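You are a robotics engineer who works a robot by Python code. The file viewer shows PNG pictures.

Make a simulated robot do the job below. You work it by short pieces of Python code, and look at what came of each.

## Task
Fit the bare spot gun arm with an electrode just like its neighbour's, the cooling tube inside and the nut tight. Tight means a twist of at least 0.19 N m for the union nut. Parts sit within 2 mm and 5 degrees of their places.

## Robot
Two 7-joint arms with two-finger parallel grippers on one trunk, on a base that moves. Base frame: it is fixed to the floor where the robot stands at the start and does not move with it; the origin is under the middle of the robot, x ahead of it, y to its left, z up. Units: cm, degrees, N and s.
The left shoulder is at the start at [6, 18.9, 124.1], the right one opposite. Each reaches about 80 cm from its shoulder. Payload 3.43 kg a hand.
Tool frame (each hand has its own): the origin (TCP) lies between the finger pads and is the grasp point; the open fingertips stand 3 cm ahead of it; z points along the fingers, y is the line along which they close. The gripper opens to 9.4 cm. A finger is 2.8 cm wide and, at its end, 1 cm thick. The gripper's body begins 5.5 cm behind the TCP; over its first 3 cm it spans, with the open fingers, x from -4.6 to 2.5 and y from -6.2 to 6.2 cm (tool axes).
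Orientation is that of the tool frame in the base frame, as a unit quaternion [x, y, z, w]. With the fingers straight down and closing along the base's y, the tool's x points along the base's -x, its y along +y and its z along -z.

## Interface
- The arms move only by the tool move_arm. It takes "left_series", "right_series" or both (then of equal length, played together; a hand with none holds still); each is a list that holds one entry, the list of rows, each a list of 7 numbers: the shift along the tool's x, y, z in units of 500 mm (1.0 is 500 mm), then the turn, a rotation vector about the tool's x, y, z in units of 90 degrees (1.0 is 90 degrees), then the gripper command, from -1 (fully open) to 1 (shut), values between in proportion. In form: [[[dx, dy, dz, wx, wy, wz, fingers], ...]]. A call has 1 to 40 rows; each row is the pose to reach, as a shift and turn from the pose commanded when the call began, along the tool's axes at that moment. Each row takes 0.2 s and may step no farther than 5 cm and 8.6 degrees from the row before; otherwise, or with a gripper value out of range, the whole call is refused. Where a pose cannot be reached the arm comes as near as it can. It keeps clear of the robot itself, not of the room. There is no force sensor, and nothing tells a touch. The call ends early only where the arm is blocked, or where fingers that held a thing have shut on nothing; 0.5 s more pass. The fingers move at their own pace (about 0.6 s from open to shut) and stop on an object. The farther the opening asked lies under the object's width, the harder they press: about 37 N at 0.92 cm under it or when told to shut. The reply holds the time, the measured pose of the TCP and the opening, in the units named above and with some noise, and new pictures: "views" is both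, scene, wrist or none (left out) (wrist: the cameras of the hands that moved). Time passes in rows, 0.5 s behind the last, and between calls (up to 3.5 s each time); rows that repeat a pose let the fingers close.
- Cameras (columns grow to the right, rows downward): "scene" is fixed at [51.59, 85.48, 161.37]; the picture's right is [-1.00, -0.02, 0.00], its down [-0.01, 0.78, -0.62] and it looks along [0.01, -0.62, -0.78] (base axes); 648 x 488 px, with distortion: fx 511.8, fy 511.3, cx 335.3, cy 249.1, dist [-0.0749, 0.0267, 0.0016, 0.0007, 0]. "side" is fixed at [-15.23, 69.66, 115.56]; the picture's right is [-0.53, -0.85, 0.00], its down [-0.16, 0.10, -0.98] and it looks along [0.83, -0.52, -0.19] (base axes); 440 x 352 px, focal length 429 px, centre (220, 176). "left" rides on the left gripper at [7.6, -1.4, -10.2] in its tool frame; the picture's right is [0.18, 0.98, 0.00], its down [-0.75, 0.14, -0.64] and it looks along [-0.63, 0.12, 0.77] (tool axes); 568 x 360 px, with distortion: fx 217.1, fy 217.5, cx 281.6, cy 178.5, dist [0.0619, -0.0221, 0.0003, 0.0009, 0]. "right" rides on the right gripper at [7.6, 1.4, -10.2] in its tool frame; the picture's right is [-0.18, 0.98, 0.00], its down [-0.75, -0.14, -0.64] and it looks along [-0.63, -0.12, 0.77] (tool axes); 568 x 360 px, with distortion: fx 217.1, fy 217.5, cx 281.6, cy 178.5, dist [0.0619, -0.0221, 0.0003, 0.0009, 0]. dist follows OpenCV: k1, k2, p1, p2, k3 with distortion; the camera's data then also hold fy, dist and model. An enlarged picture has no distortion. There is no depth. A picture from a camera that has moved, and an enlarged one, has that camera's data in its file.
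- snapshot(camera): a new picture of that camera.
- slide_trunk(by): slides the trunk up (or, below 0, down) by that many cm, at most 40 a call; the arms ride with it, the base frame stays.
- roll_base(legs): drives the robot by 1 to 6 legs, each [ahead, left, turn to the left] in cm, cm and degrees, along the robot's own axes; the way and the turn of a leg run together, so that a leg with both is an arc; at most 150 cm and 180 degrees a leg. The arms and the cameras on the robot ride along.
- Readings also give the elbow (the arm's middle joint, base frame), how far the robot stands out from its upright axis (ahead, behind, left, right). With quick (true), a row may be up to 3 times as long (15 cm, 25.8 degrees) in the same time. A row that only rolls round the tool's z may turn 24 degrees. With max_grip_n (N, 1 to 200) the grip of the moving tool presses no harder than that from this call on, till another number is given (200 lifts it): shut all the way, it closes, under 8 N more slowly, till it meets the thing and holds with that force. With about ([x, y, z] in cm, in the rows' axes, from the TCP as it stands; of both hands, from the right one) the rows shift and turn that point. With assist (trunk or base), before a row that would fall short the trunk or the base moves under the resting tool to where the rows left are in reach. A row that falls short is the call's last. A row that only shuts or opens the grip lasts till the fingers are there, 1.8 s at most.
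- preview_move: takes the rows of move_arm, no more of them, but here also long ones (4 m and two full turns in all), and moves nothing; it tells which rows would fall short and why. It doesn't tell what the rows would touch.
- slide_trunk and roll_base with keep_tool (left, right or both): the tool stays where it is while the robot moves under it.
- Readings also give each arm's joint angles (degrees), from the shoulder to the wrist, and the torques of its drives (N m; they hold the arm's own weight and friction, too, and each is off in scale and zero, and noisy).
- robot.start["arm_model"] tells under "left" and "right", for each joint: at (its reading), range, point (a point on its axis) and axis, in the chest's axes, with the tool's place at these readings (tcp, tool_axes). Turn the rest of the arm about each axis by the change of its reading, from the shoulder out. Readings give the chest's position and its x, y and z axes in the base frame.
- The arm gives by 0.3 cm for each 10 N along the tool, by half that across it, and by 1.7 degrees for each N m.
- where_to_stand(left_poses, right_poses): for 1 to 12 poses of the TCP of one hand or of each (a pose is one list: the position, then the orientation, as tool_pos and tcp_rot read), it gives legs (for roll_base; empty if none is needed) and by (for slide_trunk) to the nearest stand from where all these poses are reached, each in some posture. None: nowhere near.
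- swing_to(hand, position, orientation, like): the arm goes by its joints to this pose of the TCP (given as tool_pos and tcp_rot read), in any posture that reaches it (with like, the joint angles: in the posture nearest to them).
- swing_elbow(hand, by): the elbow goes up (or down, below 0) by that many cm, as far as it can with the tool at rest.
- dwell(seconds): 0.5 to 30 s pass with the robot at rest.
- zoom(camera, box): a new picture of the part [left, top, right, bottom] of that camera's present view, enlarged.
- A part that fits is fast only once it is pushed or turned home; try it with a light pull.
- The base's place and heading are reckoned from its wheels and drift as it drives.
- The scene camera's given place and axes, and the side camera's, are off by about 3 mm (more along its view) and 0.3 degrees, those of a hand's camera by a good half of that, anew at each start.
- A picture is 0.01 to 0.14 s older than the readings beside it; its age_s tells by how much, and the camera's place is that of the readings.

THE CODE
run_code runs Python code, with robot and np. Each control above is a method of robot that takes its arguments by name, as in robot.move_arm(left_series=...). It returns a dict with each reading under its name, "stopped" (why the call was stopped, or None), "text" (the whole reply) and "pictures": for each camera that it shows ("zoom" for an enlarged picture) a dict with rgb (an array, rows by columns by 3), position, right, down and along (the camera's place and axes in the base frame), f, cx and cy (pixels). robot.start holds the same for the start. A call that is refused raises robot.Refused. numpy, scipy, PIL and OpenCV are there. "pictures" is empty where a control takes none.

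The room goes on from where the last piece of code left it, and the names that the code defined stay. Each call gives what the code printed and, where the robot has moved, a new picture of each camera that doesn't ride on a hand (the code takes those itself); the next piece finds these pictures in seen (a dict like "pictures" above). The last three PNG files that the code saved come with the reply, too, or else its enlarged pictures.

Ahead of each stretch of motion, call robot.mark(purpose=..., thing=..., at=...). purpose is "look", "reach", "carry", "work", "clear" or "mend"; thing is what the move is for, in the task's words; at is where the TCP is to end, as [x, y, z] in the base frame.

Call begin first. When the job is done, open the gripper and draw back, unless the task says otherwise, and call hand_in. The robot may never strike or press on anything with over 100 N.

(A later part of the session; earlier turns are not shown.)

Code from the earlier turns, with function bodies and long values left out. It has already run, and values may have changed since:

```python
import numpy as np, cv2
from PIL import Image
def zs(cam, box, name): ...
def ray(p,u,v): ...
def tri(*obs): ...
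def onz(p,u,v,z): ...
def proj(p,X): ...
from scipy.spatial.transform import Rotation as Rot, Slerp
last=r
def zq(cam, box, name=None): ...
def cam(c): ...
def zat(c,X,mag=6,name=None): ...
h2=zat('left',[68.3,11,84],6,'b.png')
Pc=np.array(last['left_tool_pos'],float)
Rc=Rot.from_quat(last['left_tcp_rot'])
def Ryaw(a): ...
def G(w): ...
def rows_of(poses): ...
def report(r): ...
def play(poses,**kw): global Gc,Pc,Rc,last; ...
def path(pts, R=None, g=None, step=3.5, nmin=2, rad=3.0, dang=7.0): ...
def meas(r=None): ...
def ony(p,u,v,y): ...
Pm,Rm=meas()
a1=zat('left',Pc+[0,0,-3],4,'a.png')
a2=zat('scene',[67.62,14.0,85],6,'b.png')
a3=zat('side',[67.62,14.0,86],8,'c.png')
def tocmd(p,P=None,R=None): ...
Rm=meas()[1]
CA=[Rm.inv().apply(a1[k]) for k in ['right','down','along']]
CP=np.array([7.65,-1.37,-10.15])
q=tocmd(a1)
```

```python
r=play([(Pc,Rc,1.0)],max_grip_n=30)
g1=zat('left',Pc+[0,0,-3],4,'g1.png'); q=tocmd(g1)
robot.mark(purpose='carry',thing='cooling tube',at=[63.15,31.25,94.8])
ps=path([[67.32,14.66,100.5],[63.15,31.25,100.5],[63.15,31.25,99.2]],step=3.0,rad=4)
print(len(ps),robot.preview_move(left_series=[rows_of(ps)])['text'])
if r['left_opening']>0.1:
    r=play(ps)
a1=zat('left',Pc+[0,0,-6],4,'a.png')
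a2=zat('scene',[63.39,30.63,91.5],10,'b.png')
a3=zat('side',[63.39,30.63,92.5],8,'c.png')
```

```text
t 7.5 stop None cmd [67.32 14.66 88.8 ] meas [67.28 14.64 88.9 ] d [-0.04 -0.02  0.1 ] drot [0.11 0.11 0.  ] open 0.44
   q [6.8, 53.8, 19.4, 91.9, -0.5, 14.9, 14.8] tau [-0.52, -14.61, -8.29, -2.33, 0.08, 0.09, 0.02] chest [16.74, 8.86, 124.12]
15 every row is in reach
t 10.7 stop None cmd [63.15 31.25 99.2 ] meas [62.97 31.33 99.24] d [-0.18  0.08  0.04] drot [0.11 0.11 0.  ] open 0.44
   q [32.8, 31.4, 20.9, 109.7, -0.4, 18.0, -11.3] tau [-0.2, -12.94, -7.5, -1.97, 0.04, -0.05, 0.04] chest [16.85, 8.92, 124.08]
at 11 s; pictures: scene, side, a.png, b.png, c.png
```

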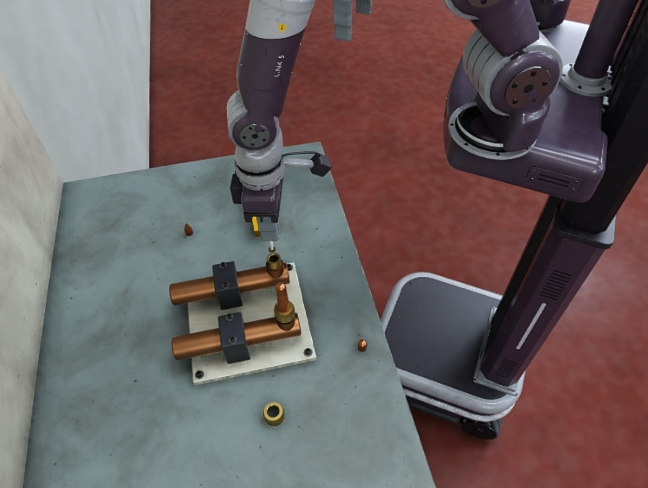

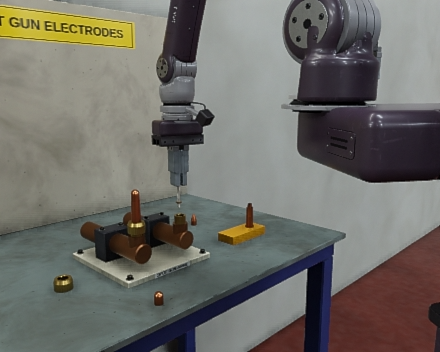

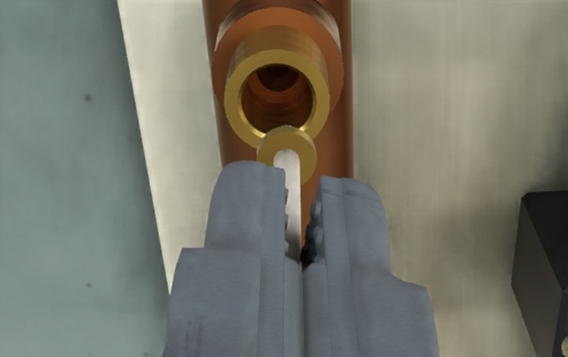

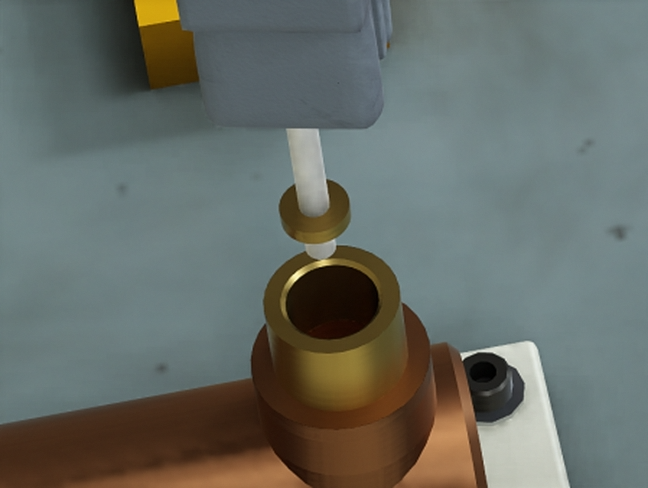

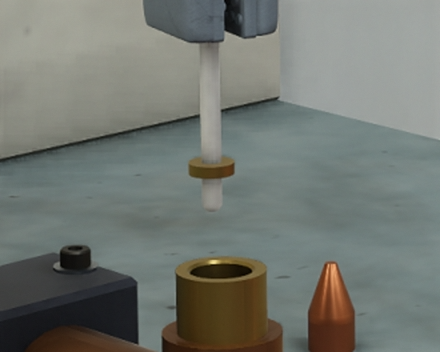

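```python
from scipy.ndimage import map_coordinates, gaussian_filter
from scipy.optimize import least_squares
def circ(c,r,th): return np.c_[c[0]+r*np.cos(th),c[1]+r*np.sin(th),np.full(len(th),c[2])]
def fitc(views,c,r,fixz=False,fixr=False,search=(5,3,2)):
    # views: (pic, (a0,a1)) arc in degrees measured from the direction toward the camera
    x=np.r_[c,r].astype(float)
    ims=[gaussian_filter(p['rgb'].astype(float),(0.8,0.8,0)) for p,_ in views]
    for S in search:
        obs=[]
        for (p,(a0,a1)),im in zip(views,ims):
            az=np.arctan2(p['position'][1]-x[1],p['position'][0]-x[0])
            th=az+np.radians(np.linspace(a0,a1,70))
            u=proj(p,circ(x,x[3],th)); t=proj(p,circ(x,x[3],th+1e-3))-u
            n=np.c_[t[:,1],-t[:,0]]; n/=np.linalg.norm(n,axis=1)[:,None]
            s=np.arange(-S-.5,S+.51,0.1)
            pts=u[:,None]+n[:,None]*s[None,:,None]
            v=np.stack([map_coordinates(im[...,k],[pts[...,1],pts[...,0]],order=1) for k in range(3)],-1)
            g=np.linalg.norm(v[:,10:]-v[:,:-10],axis=2); k=g.argmax(1); ok=(k>0)&(k<g.shape[1]-1)&(g.max(1)>3)
            obs.append((p,th[ok],(u+n*s[k+5][:,None])[ok],n[ok]))
        free=[0,1]+([] if fixz else [2])+([] if fixr else [3])
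        def res(y):
            z=x.copy(); z[free]=y
            return np.concatenate([((proj(p,circ(z,z[3],th))-e)*n).sum(1) for p,th,e,n in obs])
        s=least_squares(res,x[free],loss='soft_l1',f_scale=0.4); x[free]=s.x
    return x.round(3),round(float(np.median(abs(s.fun))),2)
def overlay(ps,cs,name):
    out=[]
    for p in ps:
        im=cv2.resize(p['rgb'],None,fx=2,fy=2,interpolation=cv2.INTER_CUBIC)
        for c in cs:
            for u in proj(p,circ(c,c[3],np.linspace(0,2*np.pi,48))): cv2.circle(im,(int(round(u[0]*2+.5)),int(round(u[1]*2+.5))),1,(0,255,0),-1)
        H,W=im.shape[:2]; out.append(im[H//2-350:H//2+350,W//2-280:W//2+280])
    Image.fromarray(np.hstack(out)).save(name)
c0=tri((a2,314.5,206),(a3,212,163))[0]; print(c0,'tip',tri((a2,321,251),(a3,213,210)))
SK,e=fitc([(a2,(0,360)),(a3,(0,360))],[63.39,30.63,90.0],1.2); print('socket',SK,e)
COL,e=fitc([(a2,(60,150)),(a2,(-150,-60)),(a3,(80,150)),(a3,(-150,-80))],c0,0.6,search=(2,1.5)); print('collar',COL,e)
COLb,e=fitc([(a2,(-90,90)),(a3,(-90,90))],c0-[0,0,.3],0.6,search=(2,1.5)); print('collar bottom',COLb,e)
overlay([a2,a3],[SK,COL,COLb],'a.png')
q=tocmd(a1)
SKh,e=fitc([(q,(-140,140))],onz(q,276,100,90),1.2,fixz=True); print('hand socket',SKh,e)
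CH,e=fitc([(q,(-100,100))],onz(q,286.5,156,92.65),.6,fixz=True,search=(2,1.5)); print('hand collar',CH,e,onz(q,286.5,156,92.65))
overlay([q],[SKh,CH],'b.png')
```

```text
[63.4  30.87 92.87] tip (array([63.42, 30.86, 91.59]), [0.01, 0.01])
socket [63.41  30.661 89.97   1.207] 0.19
collar [63.412 30.893 92.905  0.608] 0.29
collar bottom [63.408 30.908 92.623  0.604] 0.15
hand socket [63.069 30.958 90.     1.194] 0.19
hand collar [63.054 31.187 92.65   0.611] 0.31 [63.08114822 31.20127793 92.65      ]
at 11 s; pictures: a.png, b.png
```

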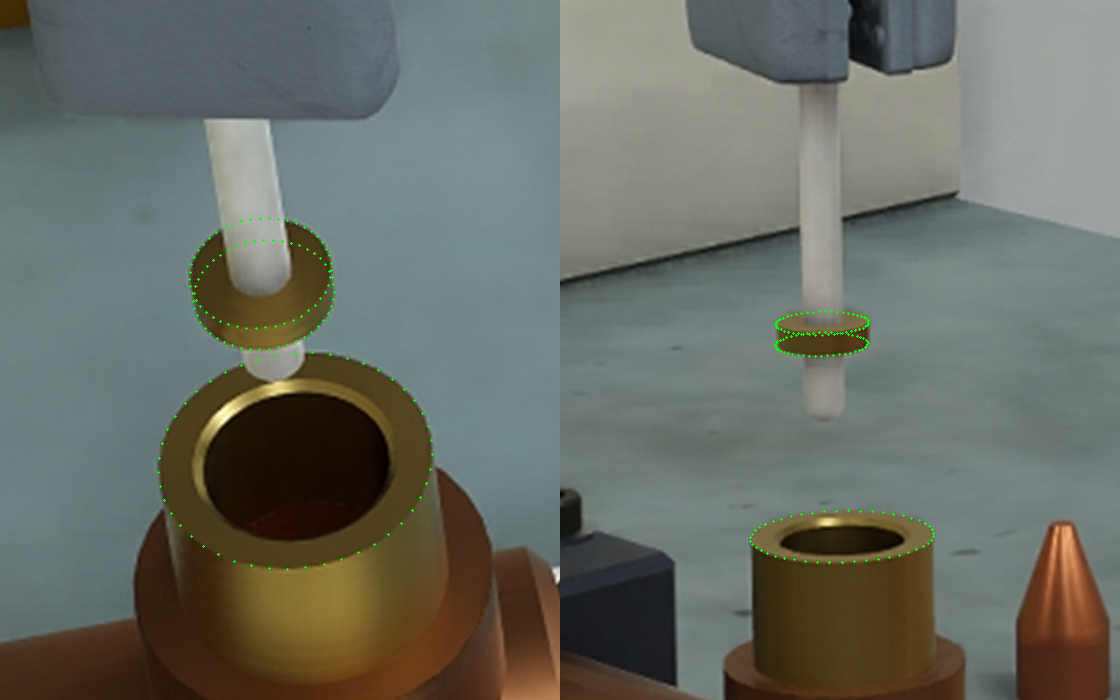

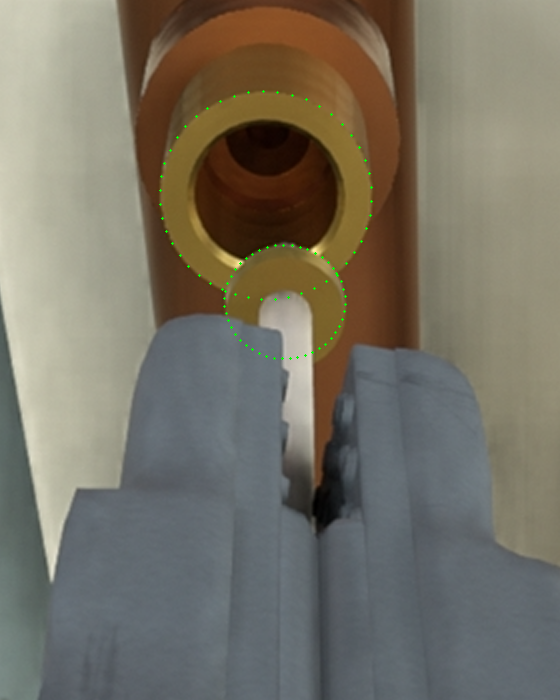

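```python
r=play(path([[63.15,31.02,97.2]],step=1.5))
def look3(X,Xh=None,m=(4,10,8)):
    global a1,a2,a3,q
    a1=zat('left',Pc+[0,0,-6] if Xh is None else Xh,m[0],'a.png'); a2=zat('scene',X,m[1],'b.png'); a3=zat('side',X,m[2],'c.png'); q=tocmd(a1)
look3([63.4,30.66,91])
c0=np.array([63.41,30.66,90.9])
COL,e=fitc([(a2,(60,150)),(a2,(-150,-60)),(a3,(80,150)),(a3,(-150,-80))],c0,0.6,search=(4,2,1.5)); print('collar',COL,e)
COLb,e=fitc([(a2,(-90,90)),(a3,(-90,90))],COL[:3]-[0,0,.3],0.6,search=(2,1.5)); print('collar bottom',COLb,e)
overlay([a2,a3],[SK,COL,COLb],'b.png')
SKh,e=fitc([(q,(-110,110))],SKh[:3],1.2,fixz=True); print('hand socket',SKh,e)
CH,e=fitc([(q,(-100,100))],[*SKh[:2],90.65],.6,fixz=True,search=(3,1.5)); print('hand collar',CH,e)
```

```text
t 11.7 stop None cmd [63.15 31.02 97.2 ] meas [63.08 30.83 97.14] d [-0.07 -0.19 -0.06] drot [0.11 0.11 0.  ] open 0.44
   q [32.1, 34.3, 22.2, 108.3, -0.4, 15.2, -10.6] tau [-0.41, -12.74, -7.49, -1.94, 0.0, -0.05, 0.02] chest [16.83, 8.92, 124.08]
collar [63.412 30.478 90.819  0.611] 0.25
collar bottom [63.406 30.49  90.531  0.604] 0.2
hand socket [63.278 31.082 90.     1.369] 0.75
hand collar [63.148 31.029 90.65   0.561] 0.2
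at 12 s; pictures: scene, side, a.png, c.png, b.png
```

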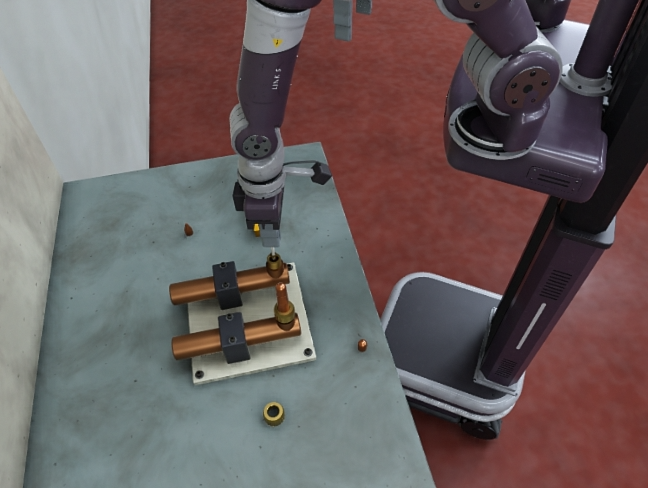

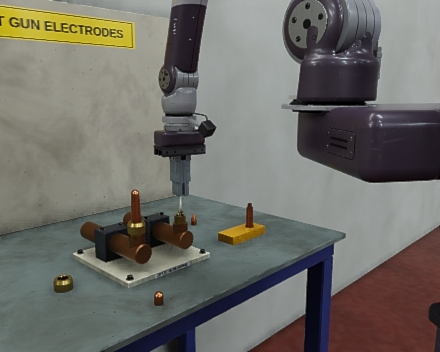

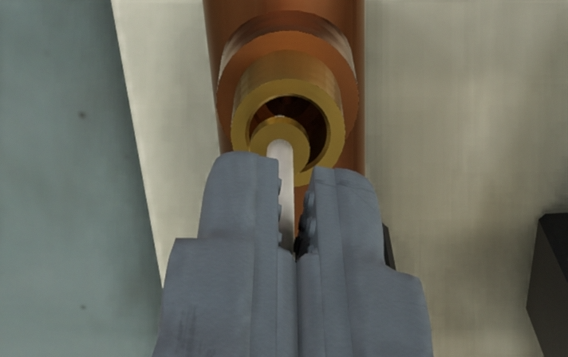

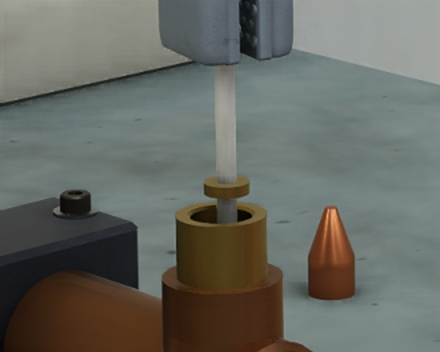

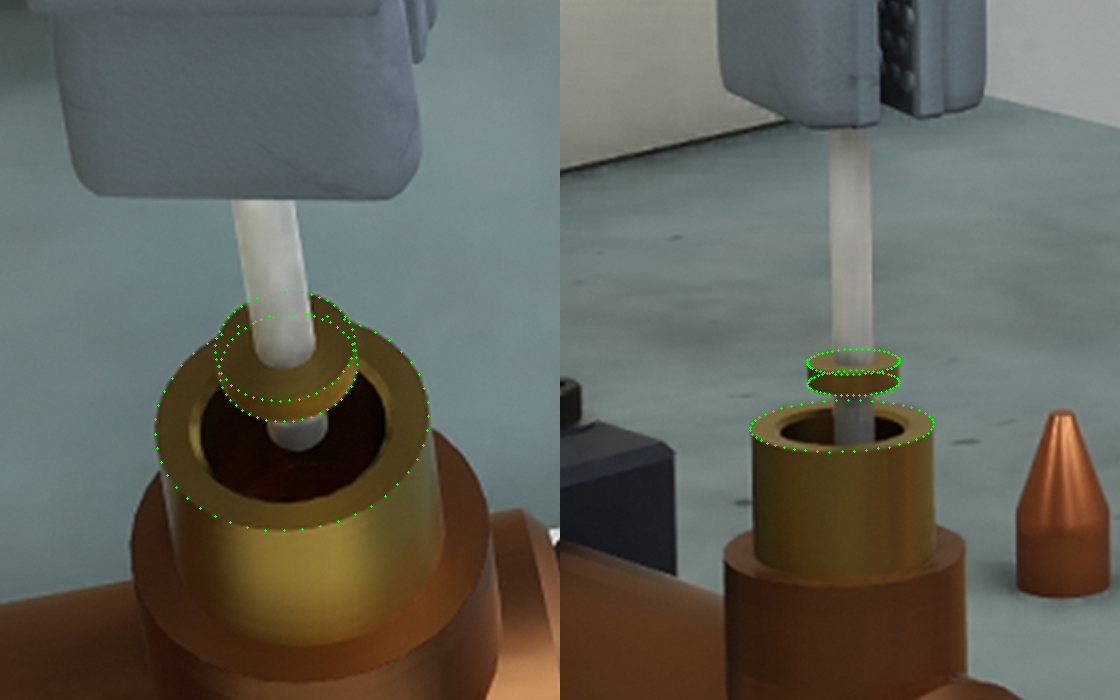

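```python
print(a1['position']-Pc)
r=play(path([[63.15,31.13,96.4]],step=0.6))
look3([63.4,30.66,91])
print(a1['position']-Pc)
def edges_v(p,c,r,zs_,search=6):
    # silhouette edges of a vertical cylinder: lateral offset (cm) of its centre and its radius
    im=gaussian_filter(p['rgb'].astype(float),(0.8,0.8,0))
    d=np.array(c[:2])-np.array(p['position'][:2]); d/=np.linalg.norm(d); n=np.array([d[1],-d[0],0])
    out=[]
    for z in zs_:
        X=np.array([c[0],c[1],z]); k=np.linalg.norm(proj(p,X+n*.1)-proj(p,X))*10
        e=[]
        for sg in (-1,1):
            s=sg*r+np.arange(-search-.5,search+.51,.1)/k; v=0
            for dz in np.linspace(-.08,.08,5):
                u=proj(p,X+[0,0,dz]+s[:,None]*n)
                v=v+np.stack([map_coordinates(im[...,j],[u[:,1],u[:,0]],order=1) for j in range(3)],-1)
            g=np.linalg.norm(v[10:]-v[:-10],axis=1); e.append(s[g.argmax()+5])
        out.append([z,(e[0]+e[1])/2,(e[1]-e[0])/2])
    return n,np.array(out)
def axis2(c,r,zsc,zsd,search=6,show=True):
    n1,o1=edges_v(a2,c,r,zsc,search); n2,o2=edges_v(a3,c,r,zsd,search)
    if show: print(o1.round(3).tolist());print(o2.round(3).tolist())
    return np.linalg.solve(np.array([n1[:2],n2[:2]]),[np.median(o1[:,1]),np.median(o2[:,1])]).round(3)
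print(axis2(SK,.26,[90.4,90.7,91],[90.5,91,91.5,92,92.5]))
s_,e=fitc([(q,(-100,100))],[*SKh[:2],90],1.2,fixz=True,fixr=True,search=(9,4,2)); print('hand socket',s_,e)
```

```text
[-7.9  -1.47 10.21]
t 12.5 stop None cmd [63.15 31.13 96.4 ] meas [63.07 31.18 96.6 ] d [-0.08  0.05  0.2 ] drot [0.11 0.11 0.  ] open 0.44
   q [32.3, 35.4, 22.5, 107.5, -0.4, 14.5, -10.8] tau [0.2, -13.13, -7.89, -1.83, 0.02, -0.01, 0.03] chest [16.84, 8.92, 124.08]
[-7.7  -1.55 10.43]
[[90.4, -0.052, 0.265], [90.7, -0.051, 0.267], [91.0, -0.053, 0.266]]
[[90.5, 0.032, 0.263], [91.0, 0.066, 0.236], [91.5, 0.035, 0.274], [92.0, 0.031, 0.263], [92.5, 0.039, 0.263]]
[ 0.07  -0.074]
hand socket [63.262 30.99  90.     1.2  ] 0.66
at 13 s; pictures: scene, side, a.png, b.png, c.png
```

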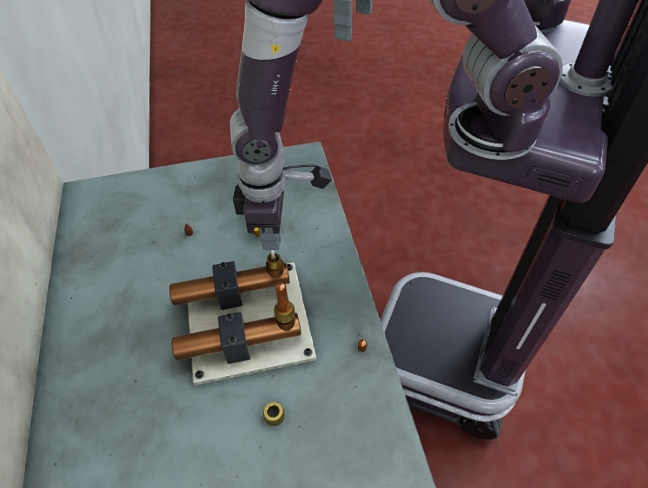

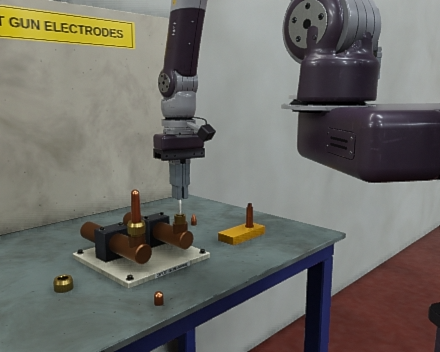

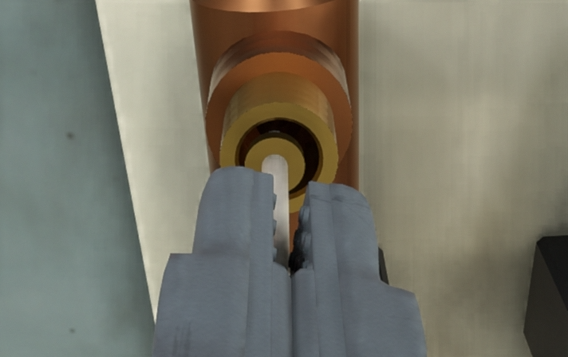

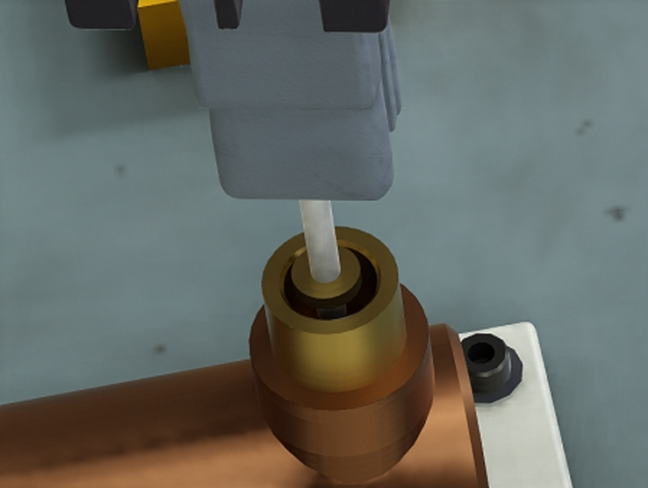

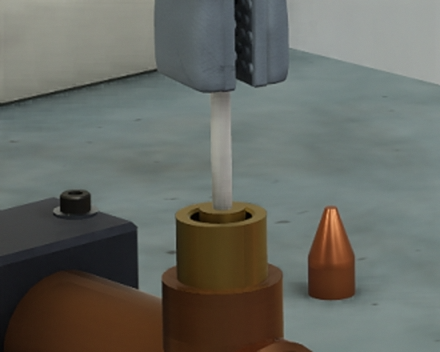

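```python
AM=robot.start['arm_model']['left']
def jac(r):
    qd=np.radians(np.array(r['left_joint angles'])-AM['at']); Rr=np.eye(3); t=np.zeros(3); ax=[];pt=[]
    for a,p,d in zip(np.array(AM['axis']),np.array(AM['point']),qd):
        ax.append(Rr@a); pt.append(Rr@p+t)
        Rj=Rot.from_rotvec(a*d).as_matrix(); t=t+Rr@(p-Rj@p); Rr=Rr@Rj
    tcp=Rr@np.array(AM['tcp'])+t; C=np.array(r['chest axes']).T
    return np.array([C@np.cross(a,tcp-p)/100 for a,p in zip(ax,pt)]), C@tcp+r['chest position']
def force(r,r0):
    J,_=jac(r); dt=np.array(r['left_joint torques'])-r0['left_joint torques']; w=1/np.array([.4,.5,.3,.25,.06,.08,.05])
    return np.linalg.lstsq(J*w[:,None],dt*w,rcond=None)[0].round(1)
def track(p0,box,p1):
    l,t,r_,b=box; T=p0['rgb'][t:b,l:r_]; m=cv2.matchTemplate(p1['rgb'],T,cv2.TM_SQDIFF); y,x=np.unravel_index(m.argmin(),m.shape)
    sub=lambda a,b,c:(a-c)/(2*(a-2*b+c))
    dx=sub(*m[y,x-1:x+2]) if 0<x<m.shape[1]-1 else 0; dy=sub(*m[y-1:y+2,x]) if 0<y<m.shape[0]-1 else 0
    return x+dx-l,y+dy-t
def sidez(ref,box,p1):
    dx,dy=track(ref,box,p1); u,v=(box[0]+box[2])/2,(box[1]+box[3])/2
    def at(p,u,v):
        o,d=ray(p,u,v); return o+d*np.linalg.norm(SK[:2]-o[:2])/np.linalg.norm(d[:2])
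    return (at(p1,u+dx,v+dy)-at(ref,u,v)).round(3)
r0=last; ref3=a3; Pref=Pc.copy()
r=play(path([[63.12,31.16,94.9]],step=0.5))
look3([63.4,30.66,91]); print('F',force(r,r0),'moved',sidez(ref3,(150,60,295,100),a3),'cmd',Pc-Pref)
print(axis2(SK,.26,[89.5,89.7],[90.5,90.8,91.1,91.4]))
```

```text
t 13.8 stop None cmd [63.12 31.16 94.9 ] meas [63.03 31.09 95.01] d [-0.09 -0.07  0.11] drot [0.23 0.11 0.  ] open 0.44
   q [32.3, 37.6, 23.5, 106.3, -0.9, 12.6, -10.3] tau [-0.47, -13.07, -7.79, -1.49, 0.09, 0.06, 0.01] chest [16.84, 8.94, 124.08]
F [-0.1 -1.8  0.1] moved [-1.000e-03 -2.000e-03 -1.593e+00] cmd [-0.03  0.03 -1.5 ]
[[89.5, 0.004, 0.267], [89.7, 0.004, 0.266]]
[[90.5, 0.03, 0.264], [90.8, 0.037, 0.263], [91.1, 0.041, 0.264], [91.4, -0.018, 0.197]]
[ 0.004 -0.04 ]
at 14 s; pictures: scene, side, a.png, b.png, c.png
```

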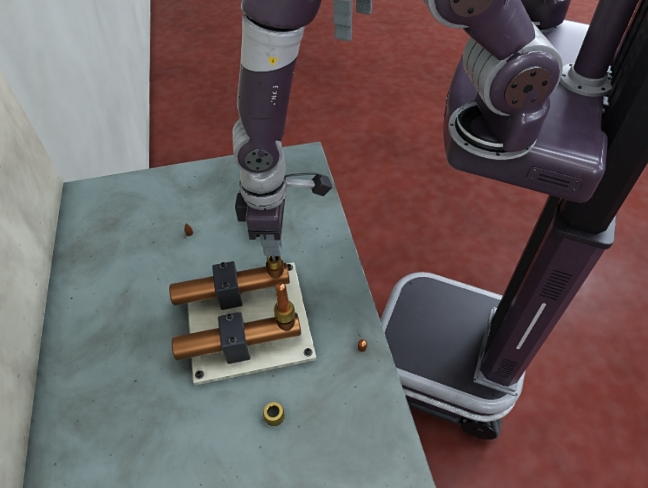

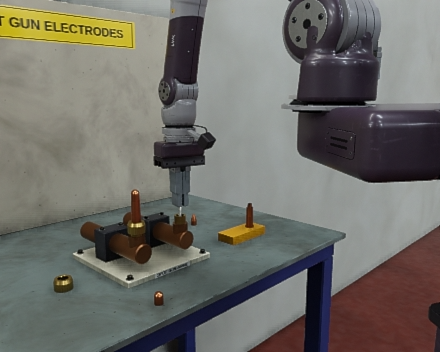

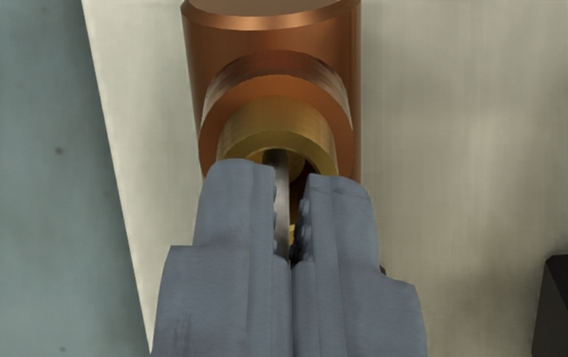

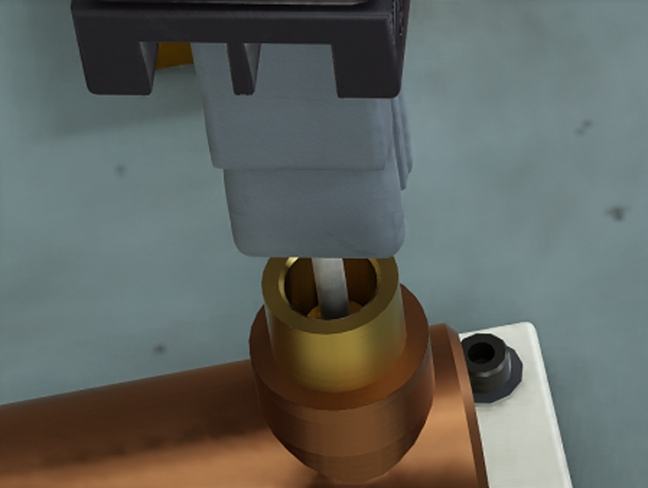

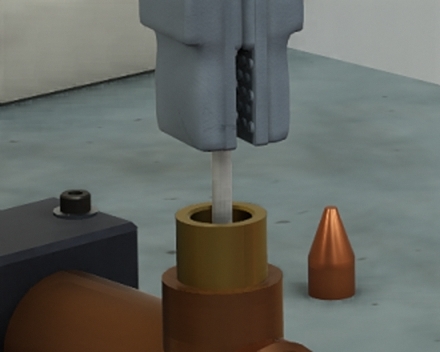

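```python
r0=last; ref3=a3; Pref=Pc.copy()
k0=zat('left',Pc+[0,0,0],5,'k0.png')
robot.mark(purpose='work',thing='cooling tube',at=[63.12,31.18,94.2])
r=play(path([[63.12,31.18,94.2]],step=0.4))
look3([63.4,30.66,91],Pc,(5,10,8)); print('F',force(r,r0),'moved',sidez(ref3,(150,110,295,155),a3),'cmd',Pc-Pref)
print(axis2(SK,.26,[89.2,89.4],[90.5,90.8,91.0]))
Image.fromarray(np.hstack([k0['rgb'],a1['rgb']])).save('a.png')
```

```text
t 14.7 stop None cmd [63.12 31.18 94.2 ] meas [63.08 31.13 94.65] d [-0.04 -0.05  0.45] drot [0.23 0.   0.  ] open 0.44
   q [32.3, 38.5, 23.6, 105.6, -1.2, 12.2, -10.1] tau [-0.8, -10.4, -5.85, -1.2, 0.18, -0.12, 0.03] chest [16.55, 8.85, 124.02]
F [ 1.2 -1.2 -8.9] moved [ 0.009  0.017 -0.404] cmd [ 0.    0.02 -0.7 ]
[[89.2, -0.004, 0.266], [89.4, -0.003, 0.266]]
[[90.5, 0.004, 0.264], [90.8, 0.011, 0.263], [91.0, -0.026, 0.223]]
[ 0.005 -0.007]
at 15 s; pictures: scene, side, b.png, c.png, a.png
```

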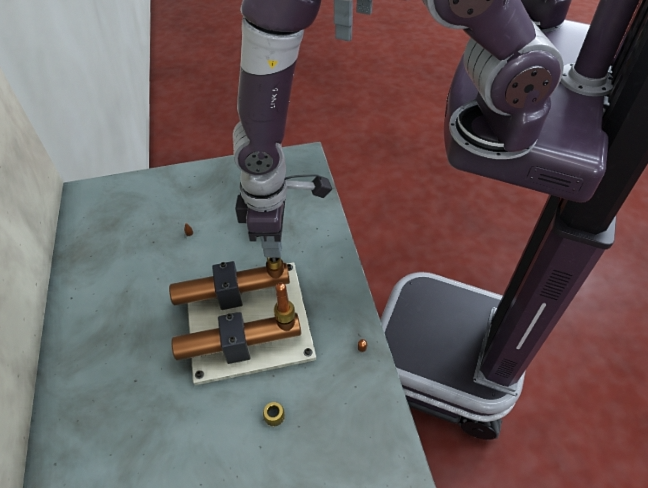

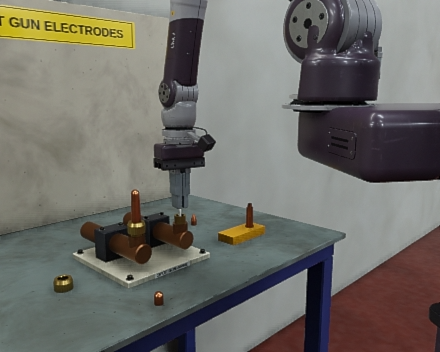

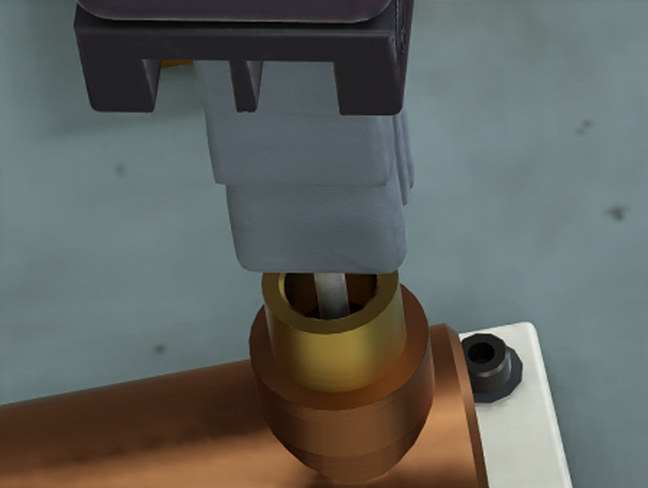

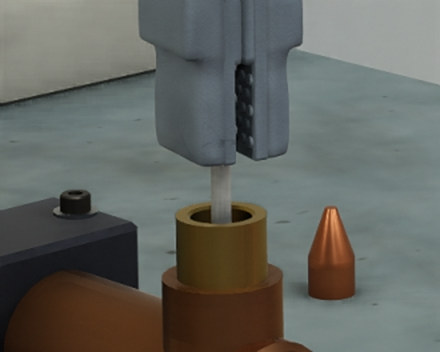

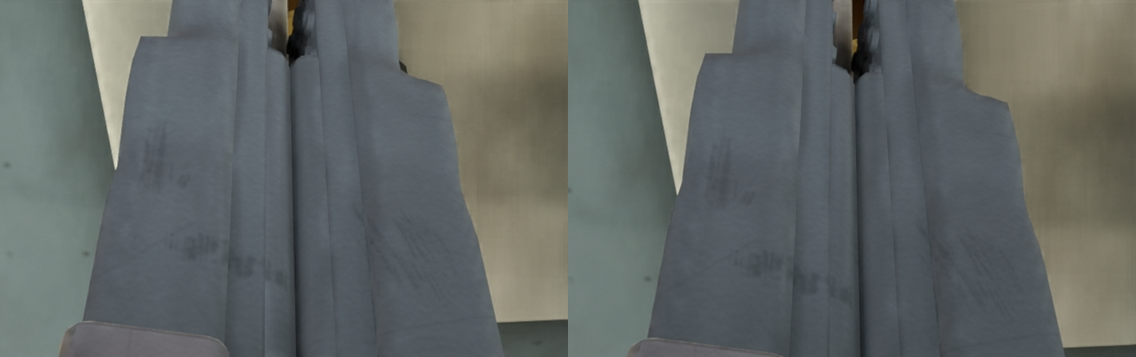

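```python
r=play(path([[63.12,31.18,93.9]],step=0.3))
look3([63.4,30.66,91]); print('F',force(r,r0),'moved',sidez(ref3,(150,110,295,155),a3),'cmd',Pc-Pref)
```

```text
t 15.4 stop None cmd [63.12 31.18 93.9 ] meas [63.08 31.13 94.65] d [-0.04 -0.05  0.75] drot [0.23 0.   0.  ] open 0.44
   q [32.4, 38.6, 23.6, 105.5, -0.9, 12.3, -10.3] tau [-0.75, -7.14, -4.28, -1.23, 0.16, -0.33, 0.02] chest [16.59, 8.87, 124.12]
F [  2.4  -0.6 -17.9] moved [ 0.008  0.016 -0.407] cmd [ 0.    0.02 -1.  ]
at 15 s; pictures: scene, side, a.png, b.png, c.png
```

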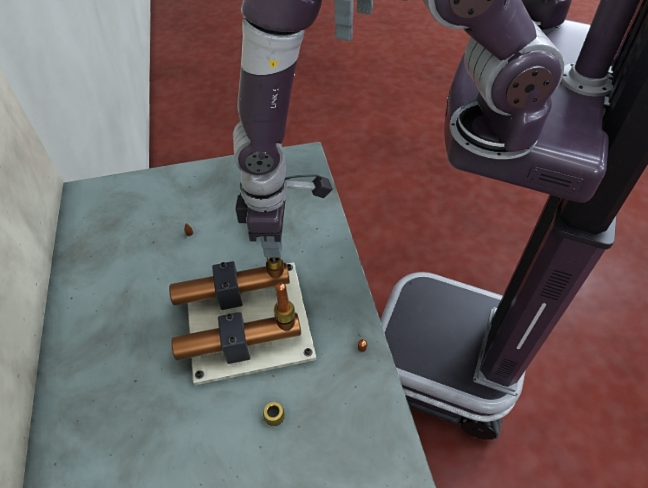

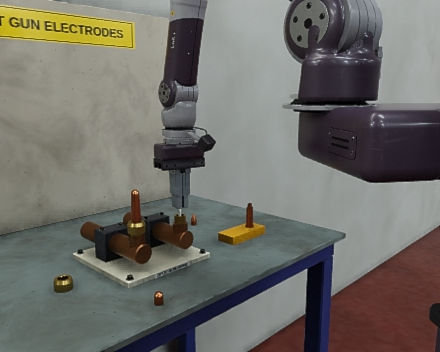

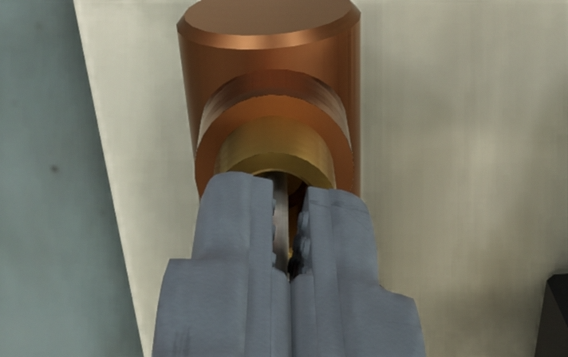

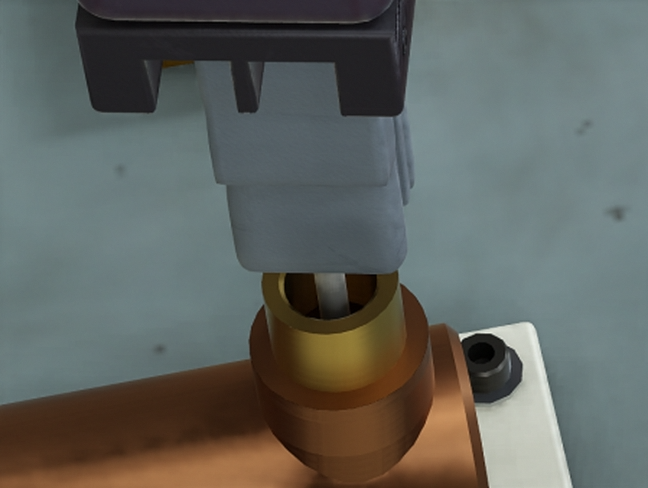

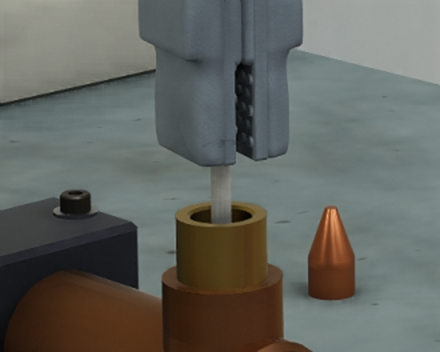

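```python
r=play(path([[63.12,31.18,94.64]],step=0.4))
look3([63.4,30.66,91]); print('F',force(r,r0),'moved',sidez(ref3,(150,110,295,155),a3),'cmd',Pc-Pref)
import os
for f in ['a.png','b.png']: os.remove(f)
```

```text
t 16.2 stop None cmd [63.12 31.18 94.64] meas [63.07 31.15 94.65] d [-0.05 -0.03  0.01] drot [0.11 0.   0.  ] open 0.44
   q [32.4, 38.1, 23.7, 106.0, -0.5, 12.1, -10.8] tau [-0.3, -13.74, -7.89, -1.5, 0.01, 0.33, -0.01] chest [16.77, 8.98, 124.0]
F [-1.3  0.8  2.9] moved [ 0.014  0.029 -0.402] cmd [ 0.    0.02 -0.26]
at 16 s; pictures: scene, side, c.png
```

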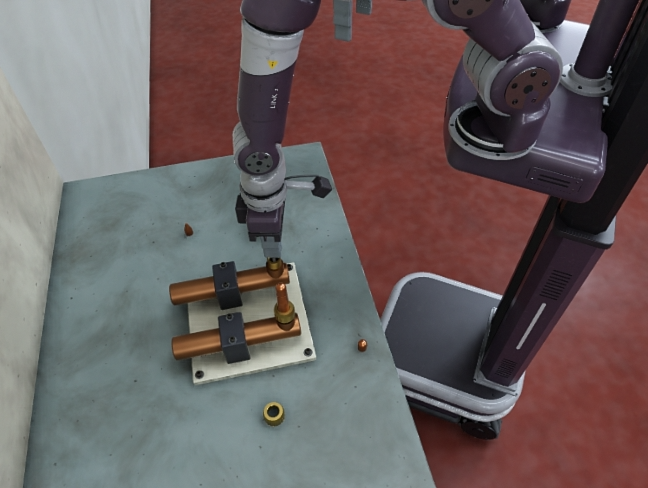

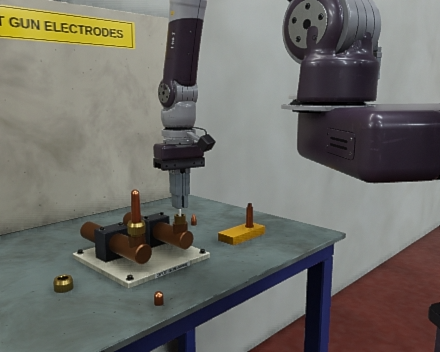

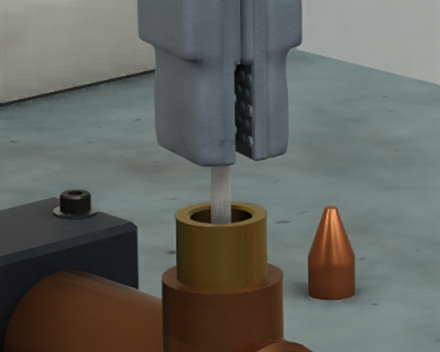

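```python
robot.mark(purpose='clear',thing='cooling tube',at=[63.12,31.18,100])
P0=Pc.copy()
ps=[(P0+[0,0,-.05],Rc,G(1.6)),(P0+[0,0,0],Rc,G(2.6)),(P0+[0,0,.05],Rc,G(3.2)),(P0+[0,0,.1],Rc,G(3.4))]+[(P0+[0,0,z],Rc,G(3.4)) for z in (1,2.8,4.6,5.4)]
r=play(ps)
look3([63.4,30.66,93],[63.1,31.1,91],(5,8,8))
print(axis2(SK,.26,[93.5,94,94.5],[93.5,94,94.5]))
overlay([a2,a3],[SK,[*SK[:2],95.3,.2]],'b.png')
a2=zat('scene',[69.08,8.33,85],10); a3=zat('side',[69.08,8.33,85.2],11,'c.png')
SH=np.array([69.08,8.33,88.1])
print(axis2(SH,.84,[83.5,84,85,86,86.5],np.arange(82.8,87.1,.4),search=7))
print(fitc([(a2,(0,360)),(a3,(0,360))],SH,.5))
```

```text
t 19.1 stop None cmd [ 63.12  31.18 100.04] meas [ 63.21  30.9  100.26] d [ 0.09 -0.28  0.22] drot [0.11 0.23 0.  ] open 3.51
   q [32.2, 30.0, 20.8, 109.7, -0.4, 19.7, -10.7] tau [0.1, -12.83, -7.8, -2.02, 0.06, -0.04, 0.02] chest [16.76, 8.93, 124.03]
[[93.5, 0.006, 0.26], [94.0, 0.005, 0.261], [94.5, 0.08, 0.243]]
[[93.5, -0.008, 0.263], [94.0, 0.001, 0.261], [94.5, 0.008, 0.26]]
[-0.007  0.002]
[[83.5, 0.032, 0.791], [84.0, 0.016, 0.86], [85.0, -0.015, 0.713], [86.0, 0.081, 0.82], [86.5, -0.025, 0.718]]
[[82.8, -0.016, 0.939], [83.2, -0.011, 0.927], [83.6, -0.025, 0.916], [84.0, -0.019, 0.903], [84.4, -0.014, 0.893], [84.8, -0.019, 0.891], [85.2, -0.013, 0.88], [85.6, -0.008, 0.869], [86.0, -0.013, 0.866], [86.4, -0.007, 0.854], [86.8, -0.001, 0.843]]
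[-0.024  0.033]
(array([69.033,  8.289, 88.129,  0.458]), 0.46)
at 19 s; pictures: scene, side, a.png, b.png, c.png
```

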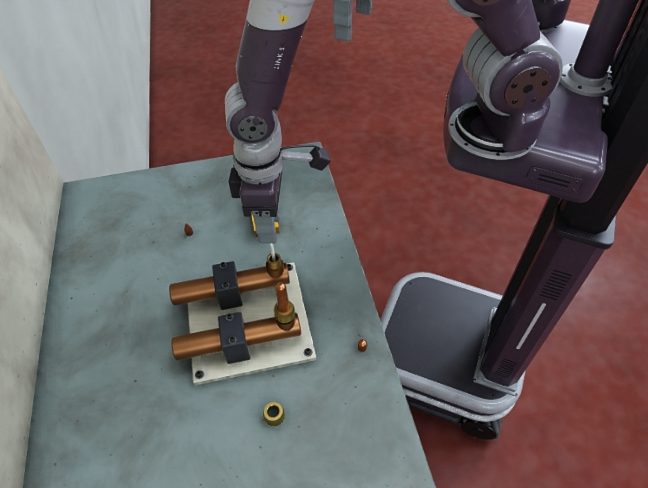

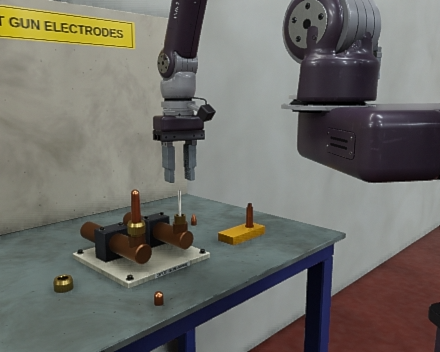

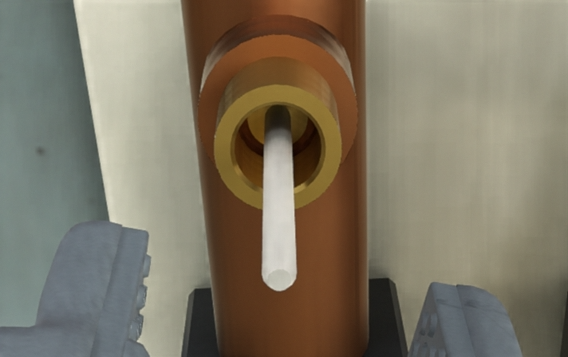

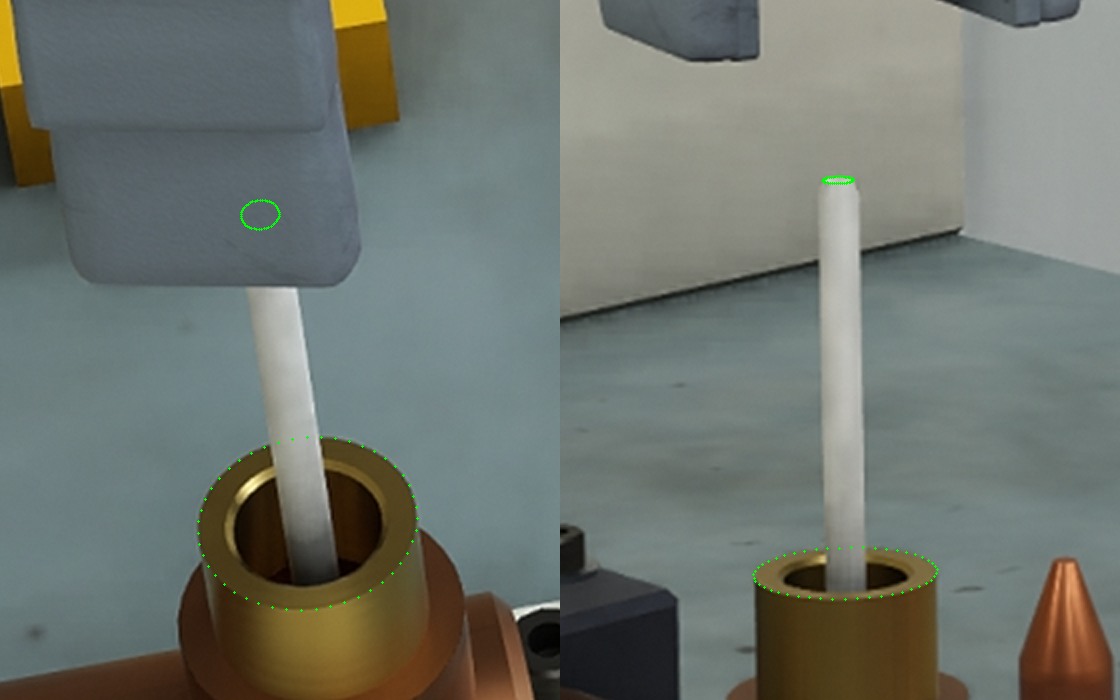

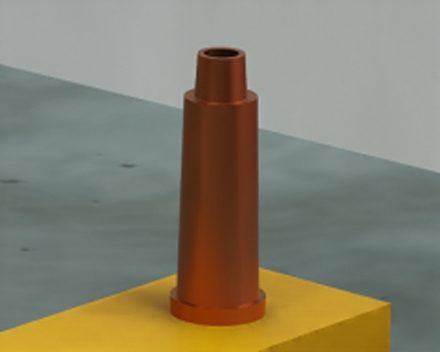

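```python
robot.mark(purpose='reach',thing='electrode shank',at=[68.75,8.98,87.5])
ps=path([[68.75,8.98,98],[68.75,8.98,87.5]],step=3.5,rad=5)
print(len(ps),robot.preview_move(left_series=[rows_of(ps)])['text'])
r=play(ps)
look3([69.08,8.33,85],Pc+[0,0,-2],(3,8,8))
print(fitc([(q,(0,360))],[Pc[0]-.05,Pc[1],88.1],.5,fixz=True,fixr=True,search=(10,5,3,2)))
print(fitc([(q,(-100,100))],[Pc[0]-.05,Pc[1],82.0],1.1,fixz=True,search=(8,5,3,2)))
```

```text
15 every row is in reach
t 22.4 stop None cmd [68.75  8.98 87.5 ] meas [68.52  8.87 87.49] d [-0.23 -0.11 -0.01] drot [0.   0.11 0.  ] open 3.51
   q [0.0, 58.2, 19.5, 82.3, 0.0, 20.0, 21.1] tau [-0.51, -16.1, -8.24, -2.15, -0.01, -0.07, 0.05] chest [16.77, 8.87, 124.01]
(array([68.856,  9.004, 88.1  ,  0.5  ]), 1.03)
(array([68.658,  8.958, 82.   ,  0.974]), 0.49)
at 22 s; pictures: scene, side, a.png, b.png, c.png
```

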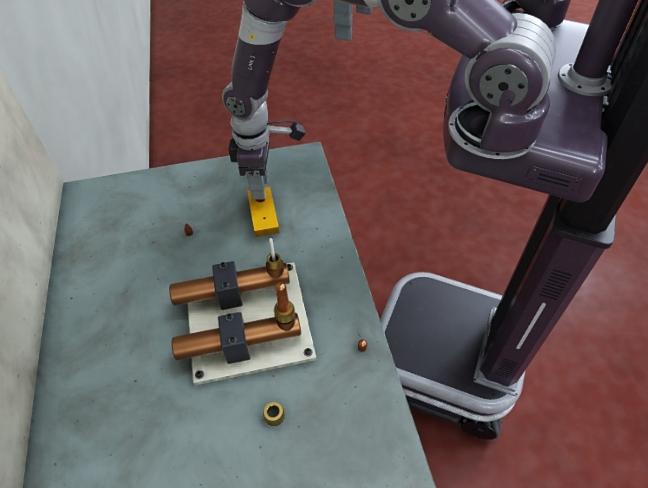

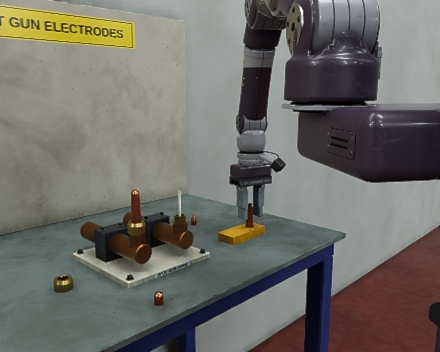

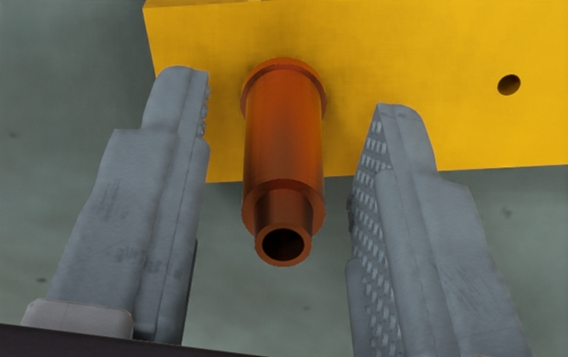

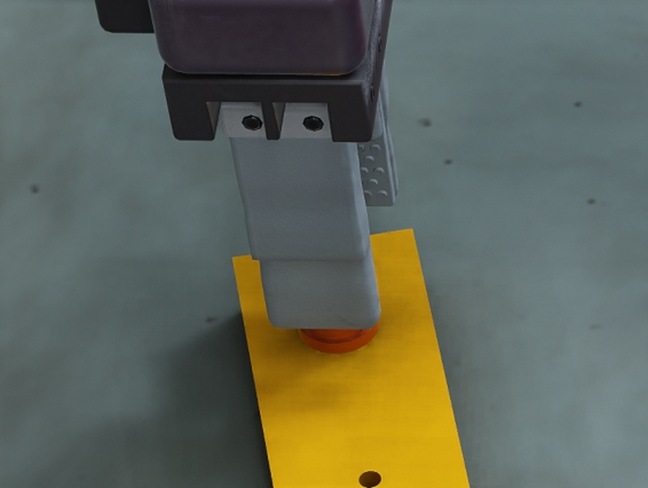

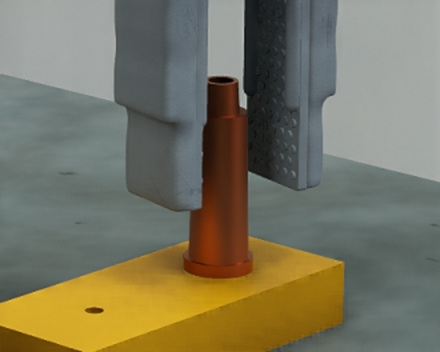

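```python
print(onz(q,283,244,88.1)-Pc)
r=play([(Pc,Rc,1.0)],max_grip_n=35)
g1=zq('left',[180,60,370,180],'g1.png')
robot.mark(purpose='carry',thing='electrode shank',at=[63.1,31.15,95.5])
ps=path([[68.75,8.98,93],[67.5,14,104.5],[63.08,31.12,104.3],[63.08,31.12,103.6]],step=3.2,rad=5)
pv=robot.preview_move(left_series=[rows_of(ps)])['text'];print(len(ps),pv)
if r['left_opening']>1.2 and 'every row' in pv:
    r=play(ps)
look3([63.4,30.66,97.3],Pc+[0,0,-4],(3,8,8))
g2=zq('left',[180,60,370,180]); print('in-hand shift',track(g1,(250,230,300,290),g2))
```

```text
[0.01255835 0.01039274 0.6       ]
t 22.9 stop None cmd [68.75  8.98 87.5 ] meas [68.52  8.88 87.48] d [-0.23 -0.1  -0.02] drot [0.   0.11 0.  ] open 1.7
   q [0.0, 58.3, 19.4, 82.2, 0.2, 20.1, 21.0] tau [-0.25, -16.02, -9.05, -2.39, 0.04, -0.01, 0.04] chest [16.76, 8.87, 124.01]
18 every row is in reach
t 27.0 stop None cmd [ 63.08  31.12 103.6 ] meas [ 62.81  30.98 103.76] d [-0.27 -0.14  0.16] drot [0.   0.11 0.  ] open 1.7
   q [32.4, 25.8, 17.4, 112.8, 0.0, 24.1, -11.3] tau [-0.03, -12.67, -8.47, -2.95, 0.06, 0.08, -0.02] chest [16.63, 8.89, 124.11]
in-hand shift (np.float64(0.7612351179122925), np.float64(0.20652568340301514))
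at 27 s; pictures: scene, side, a.png, b.png, c.png
```

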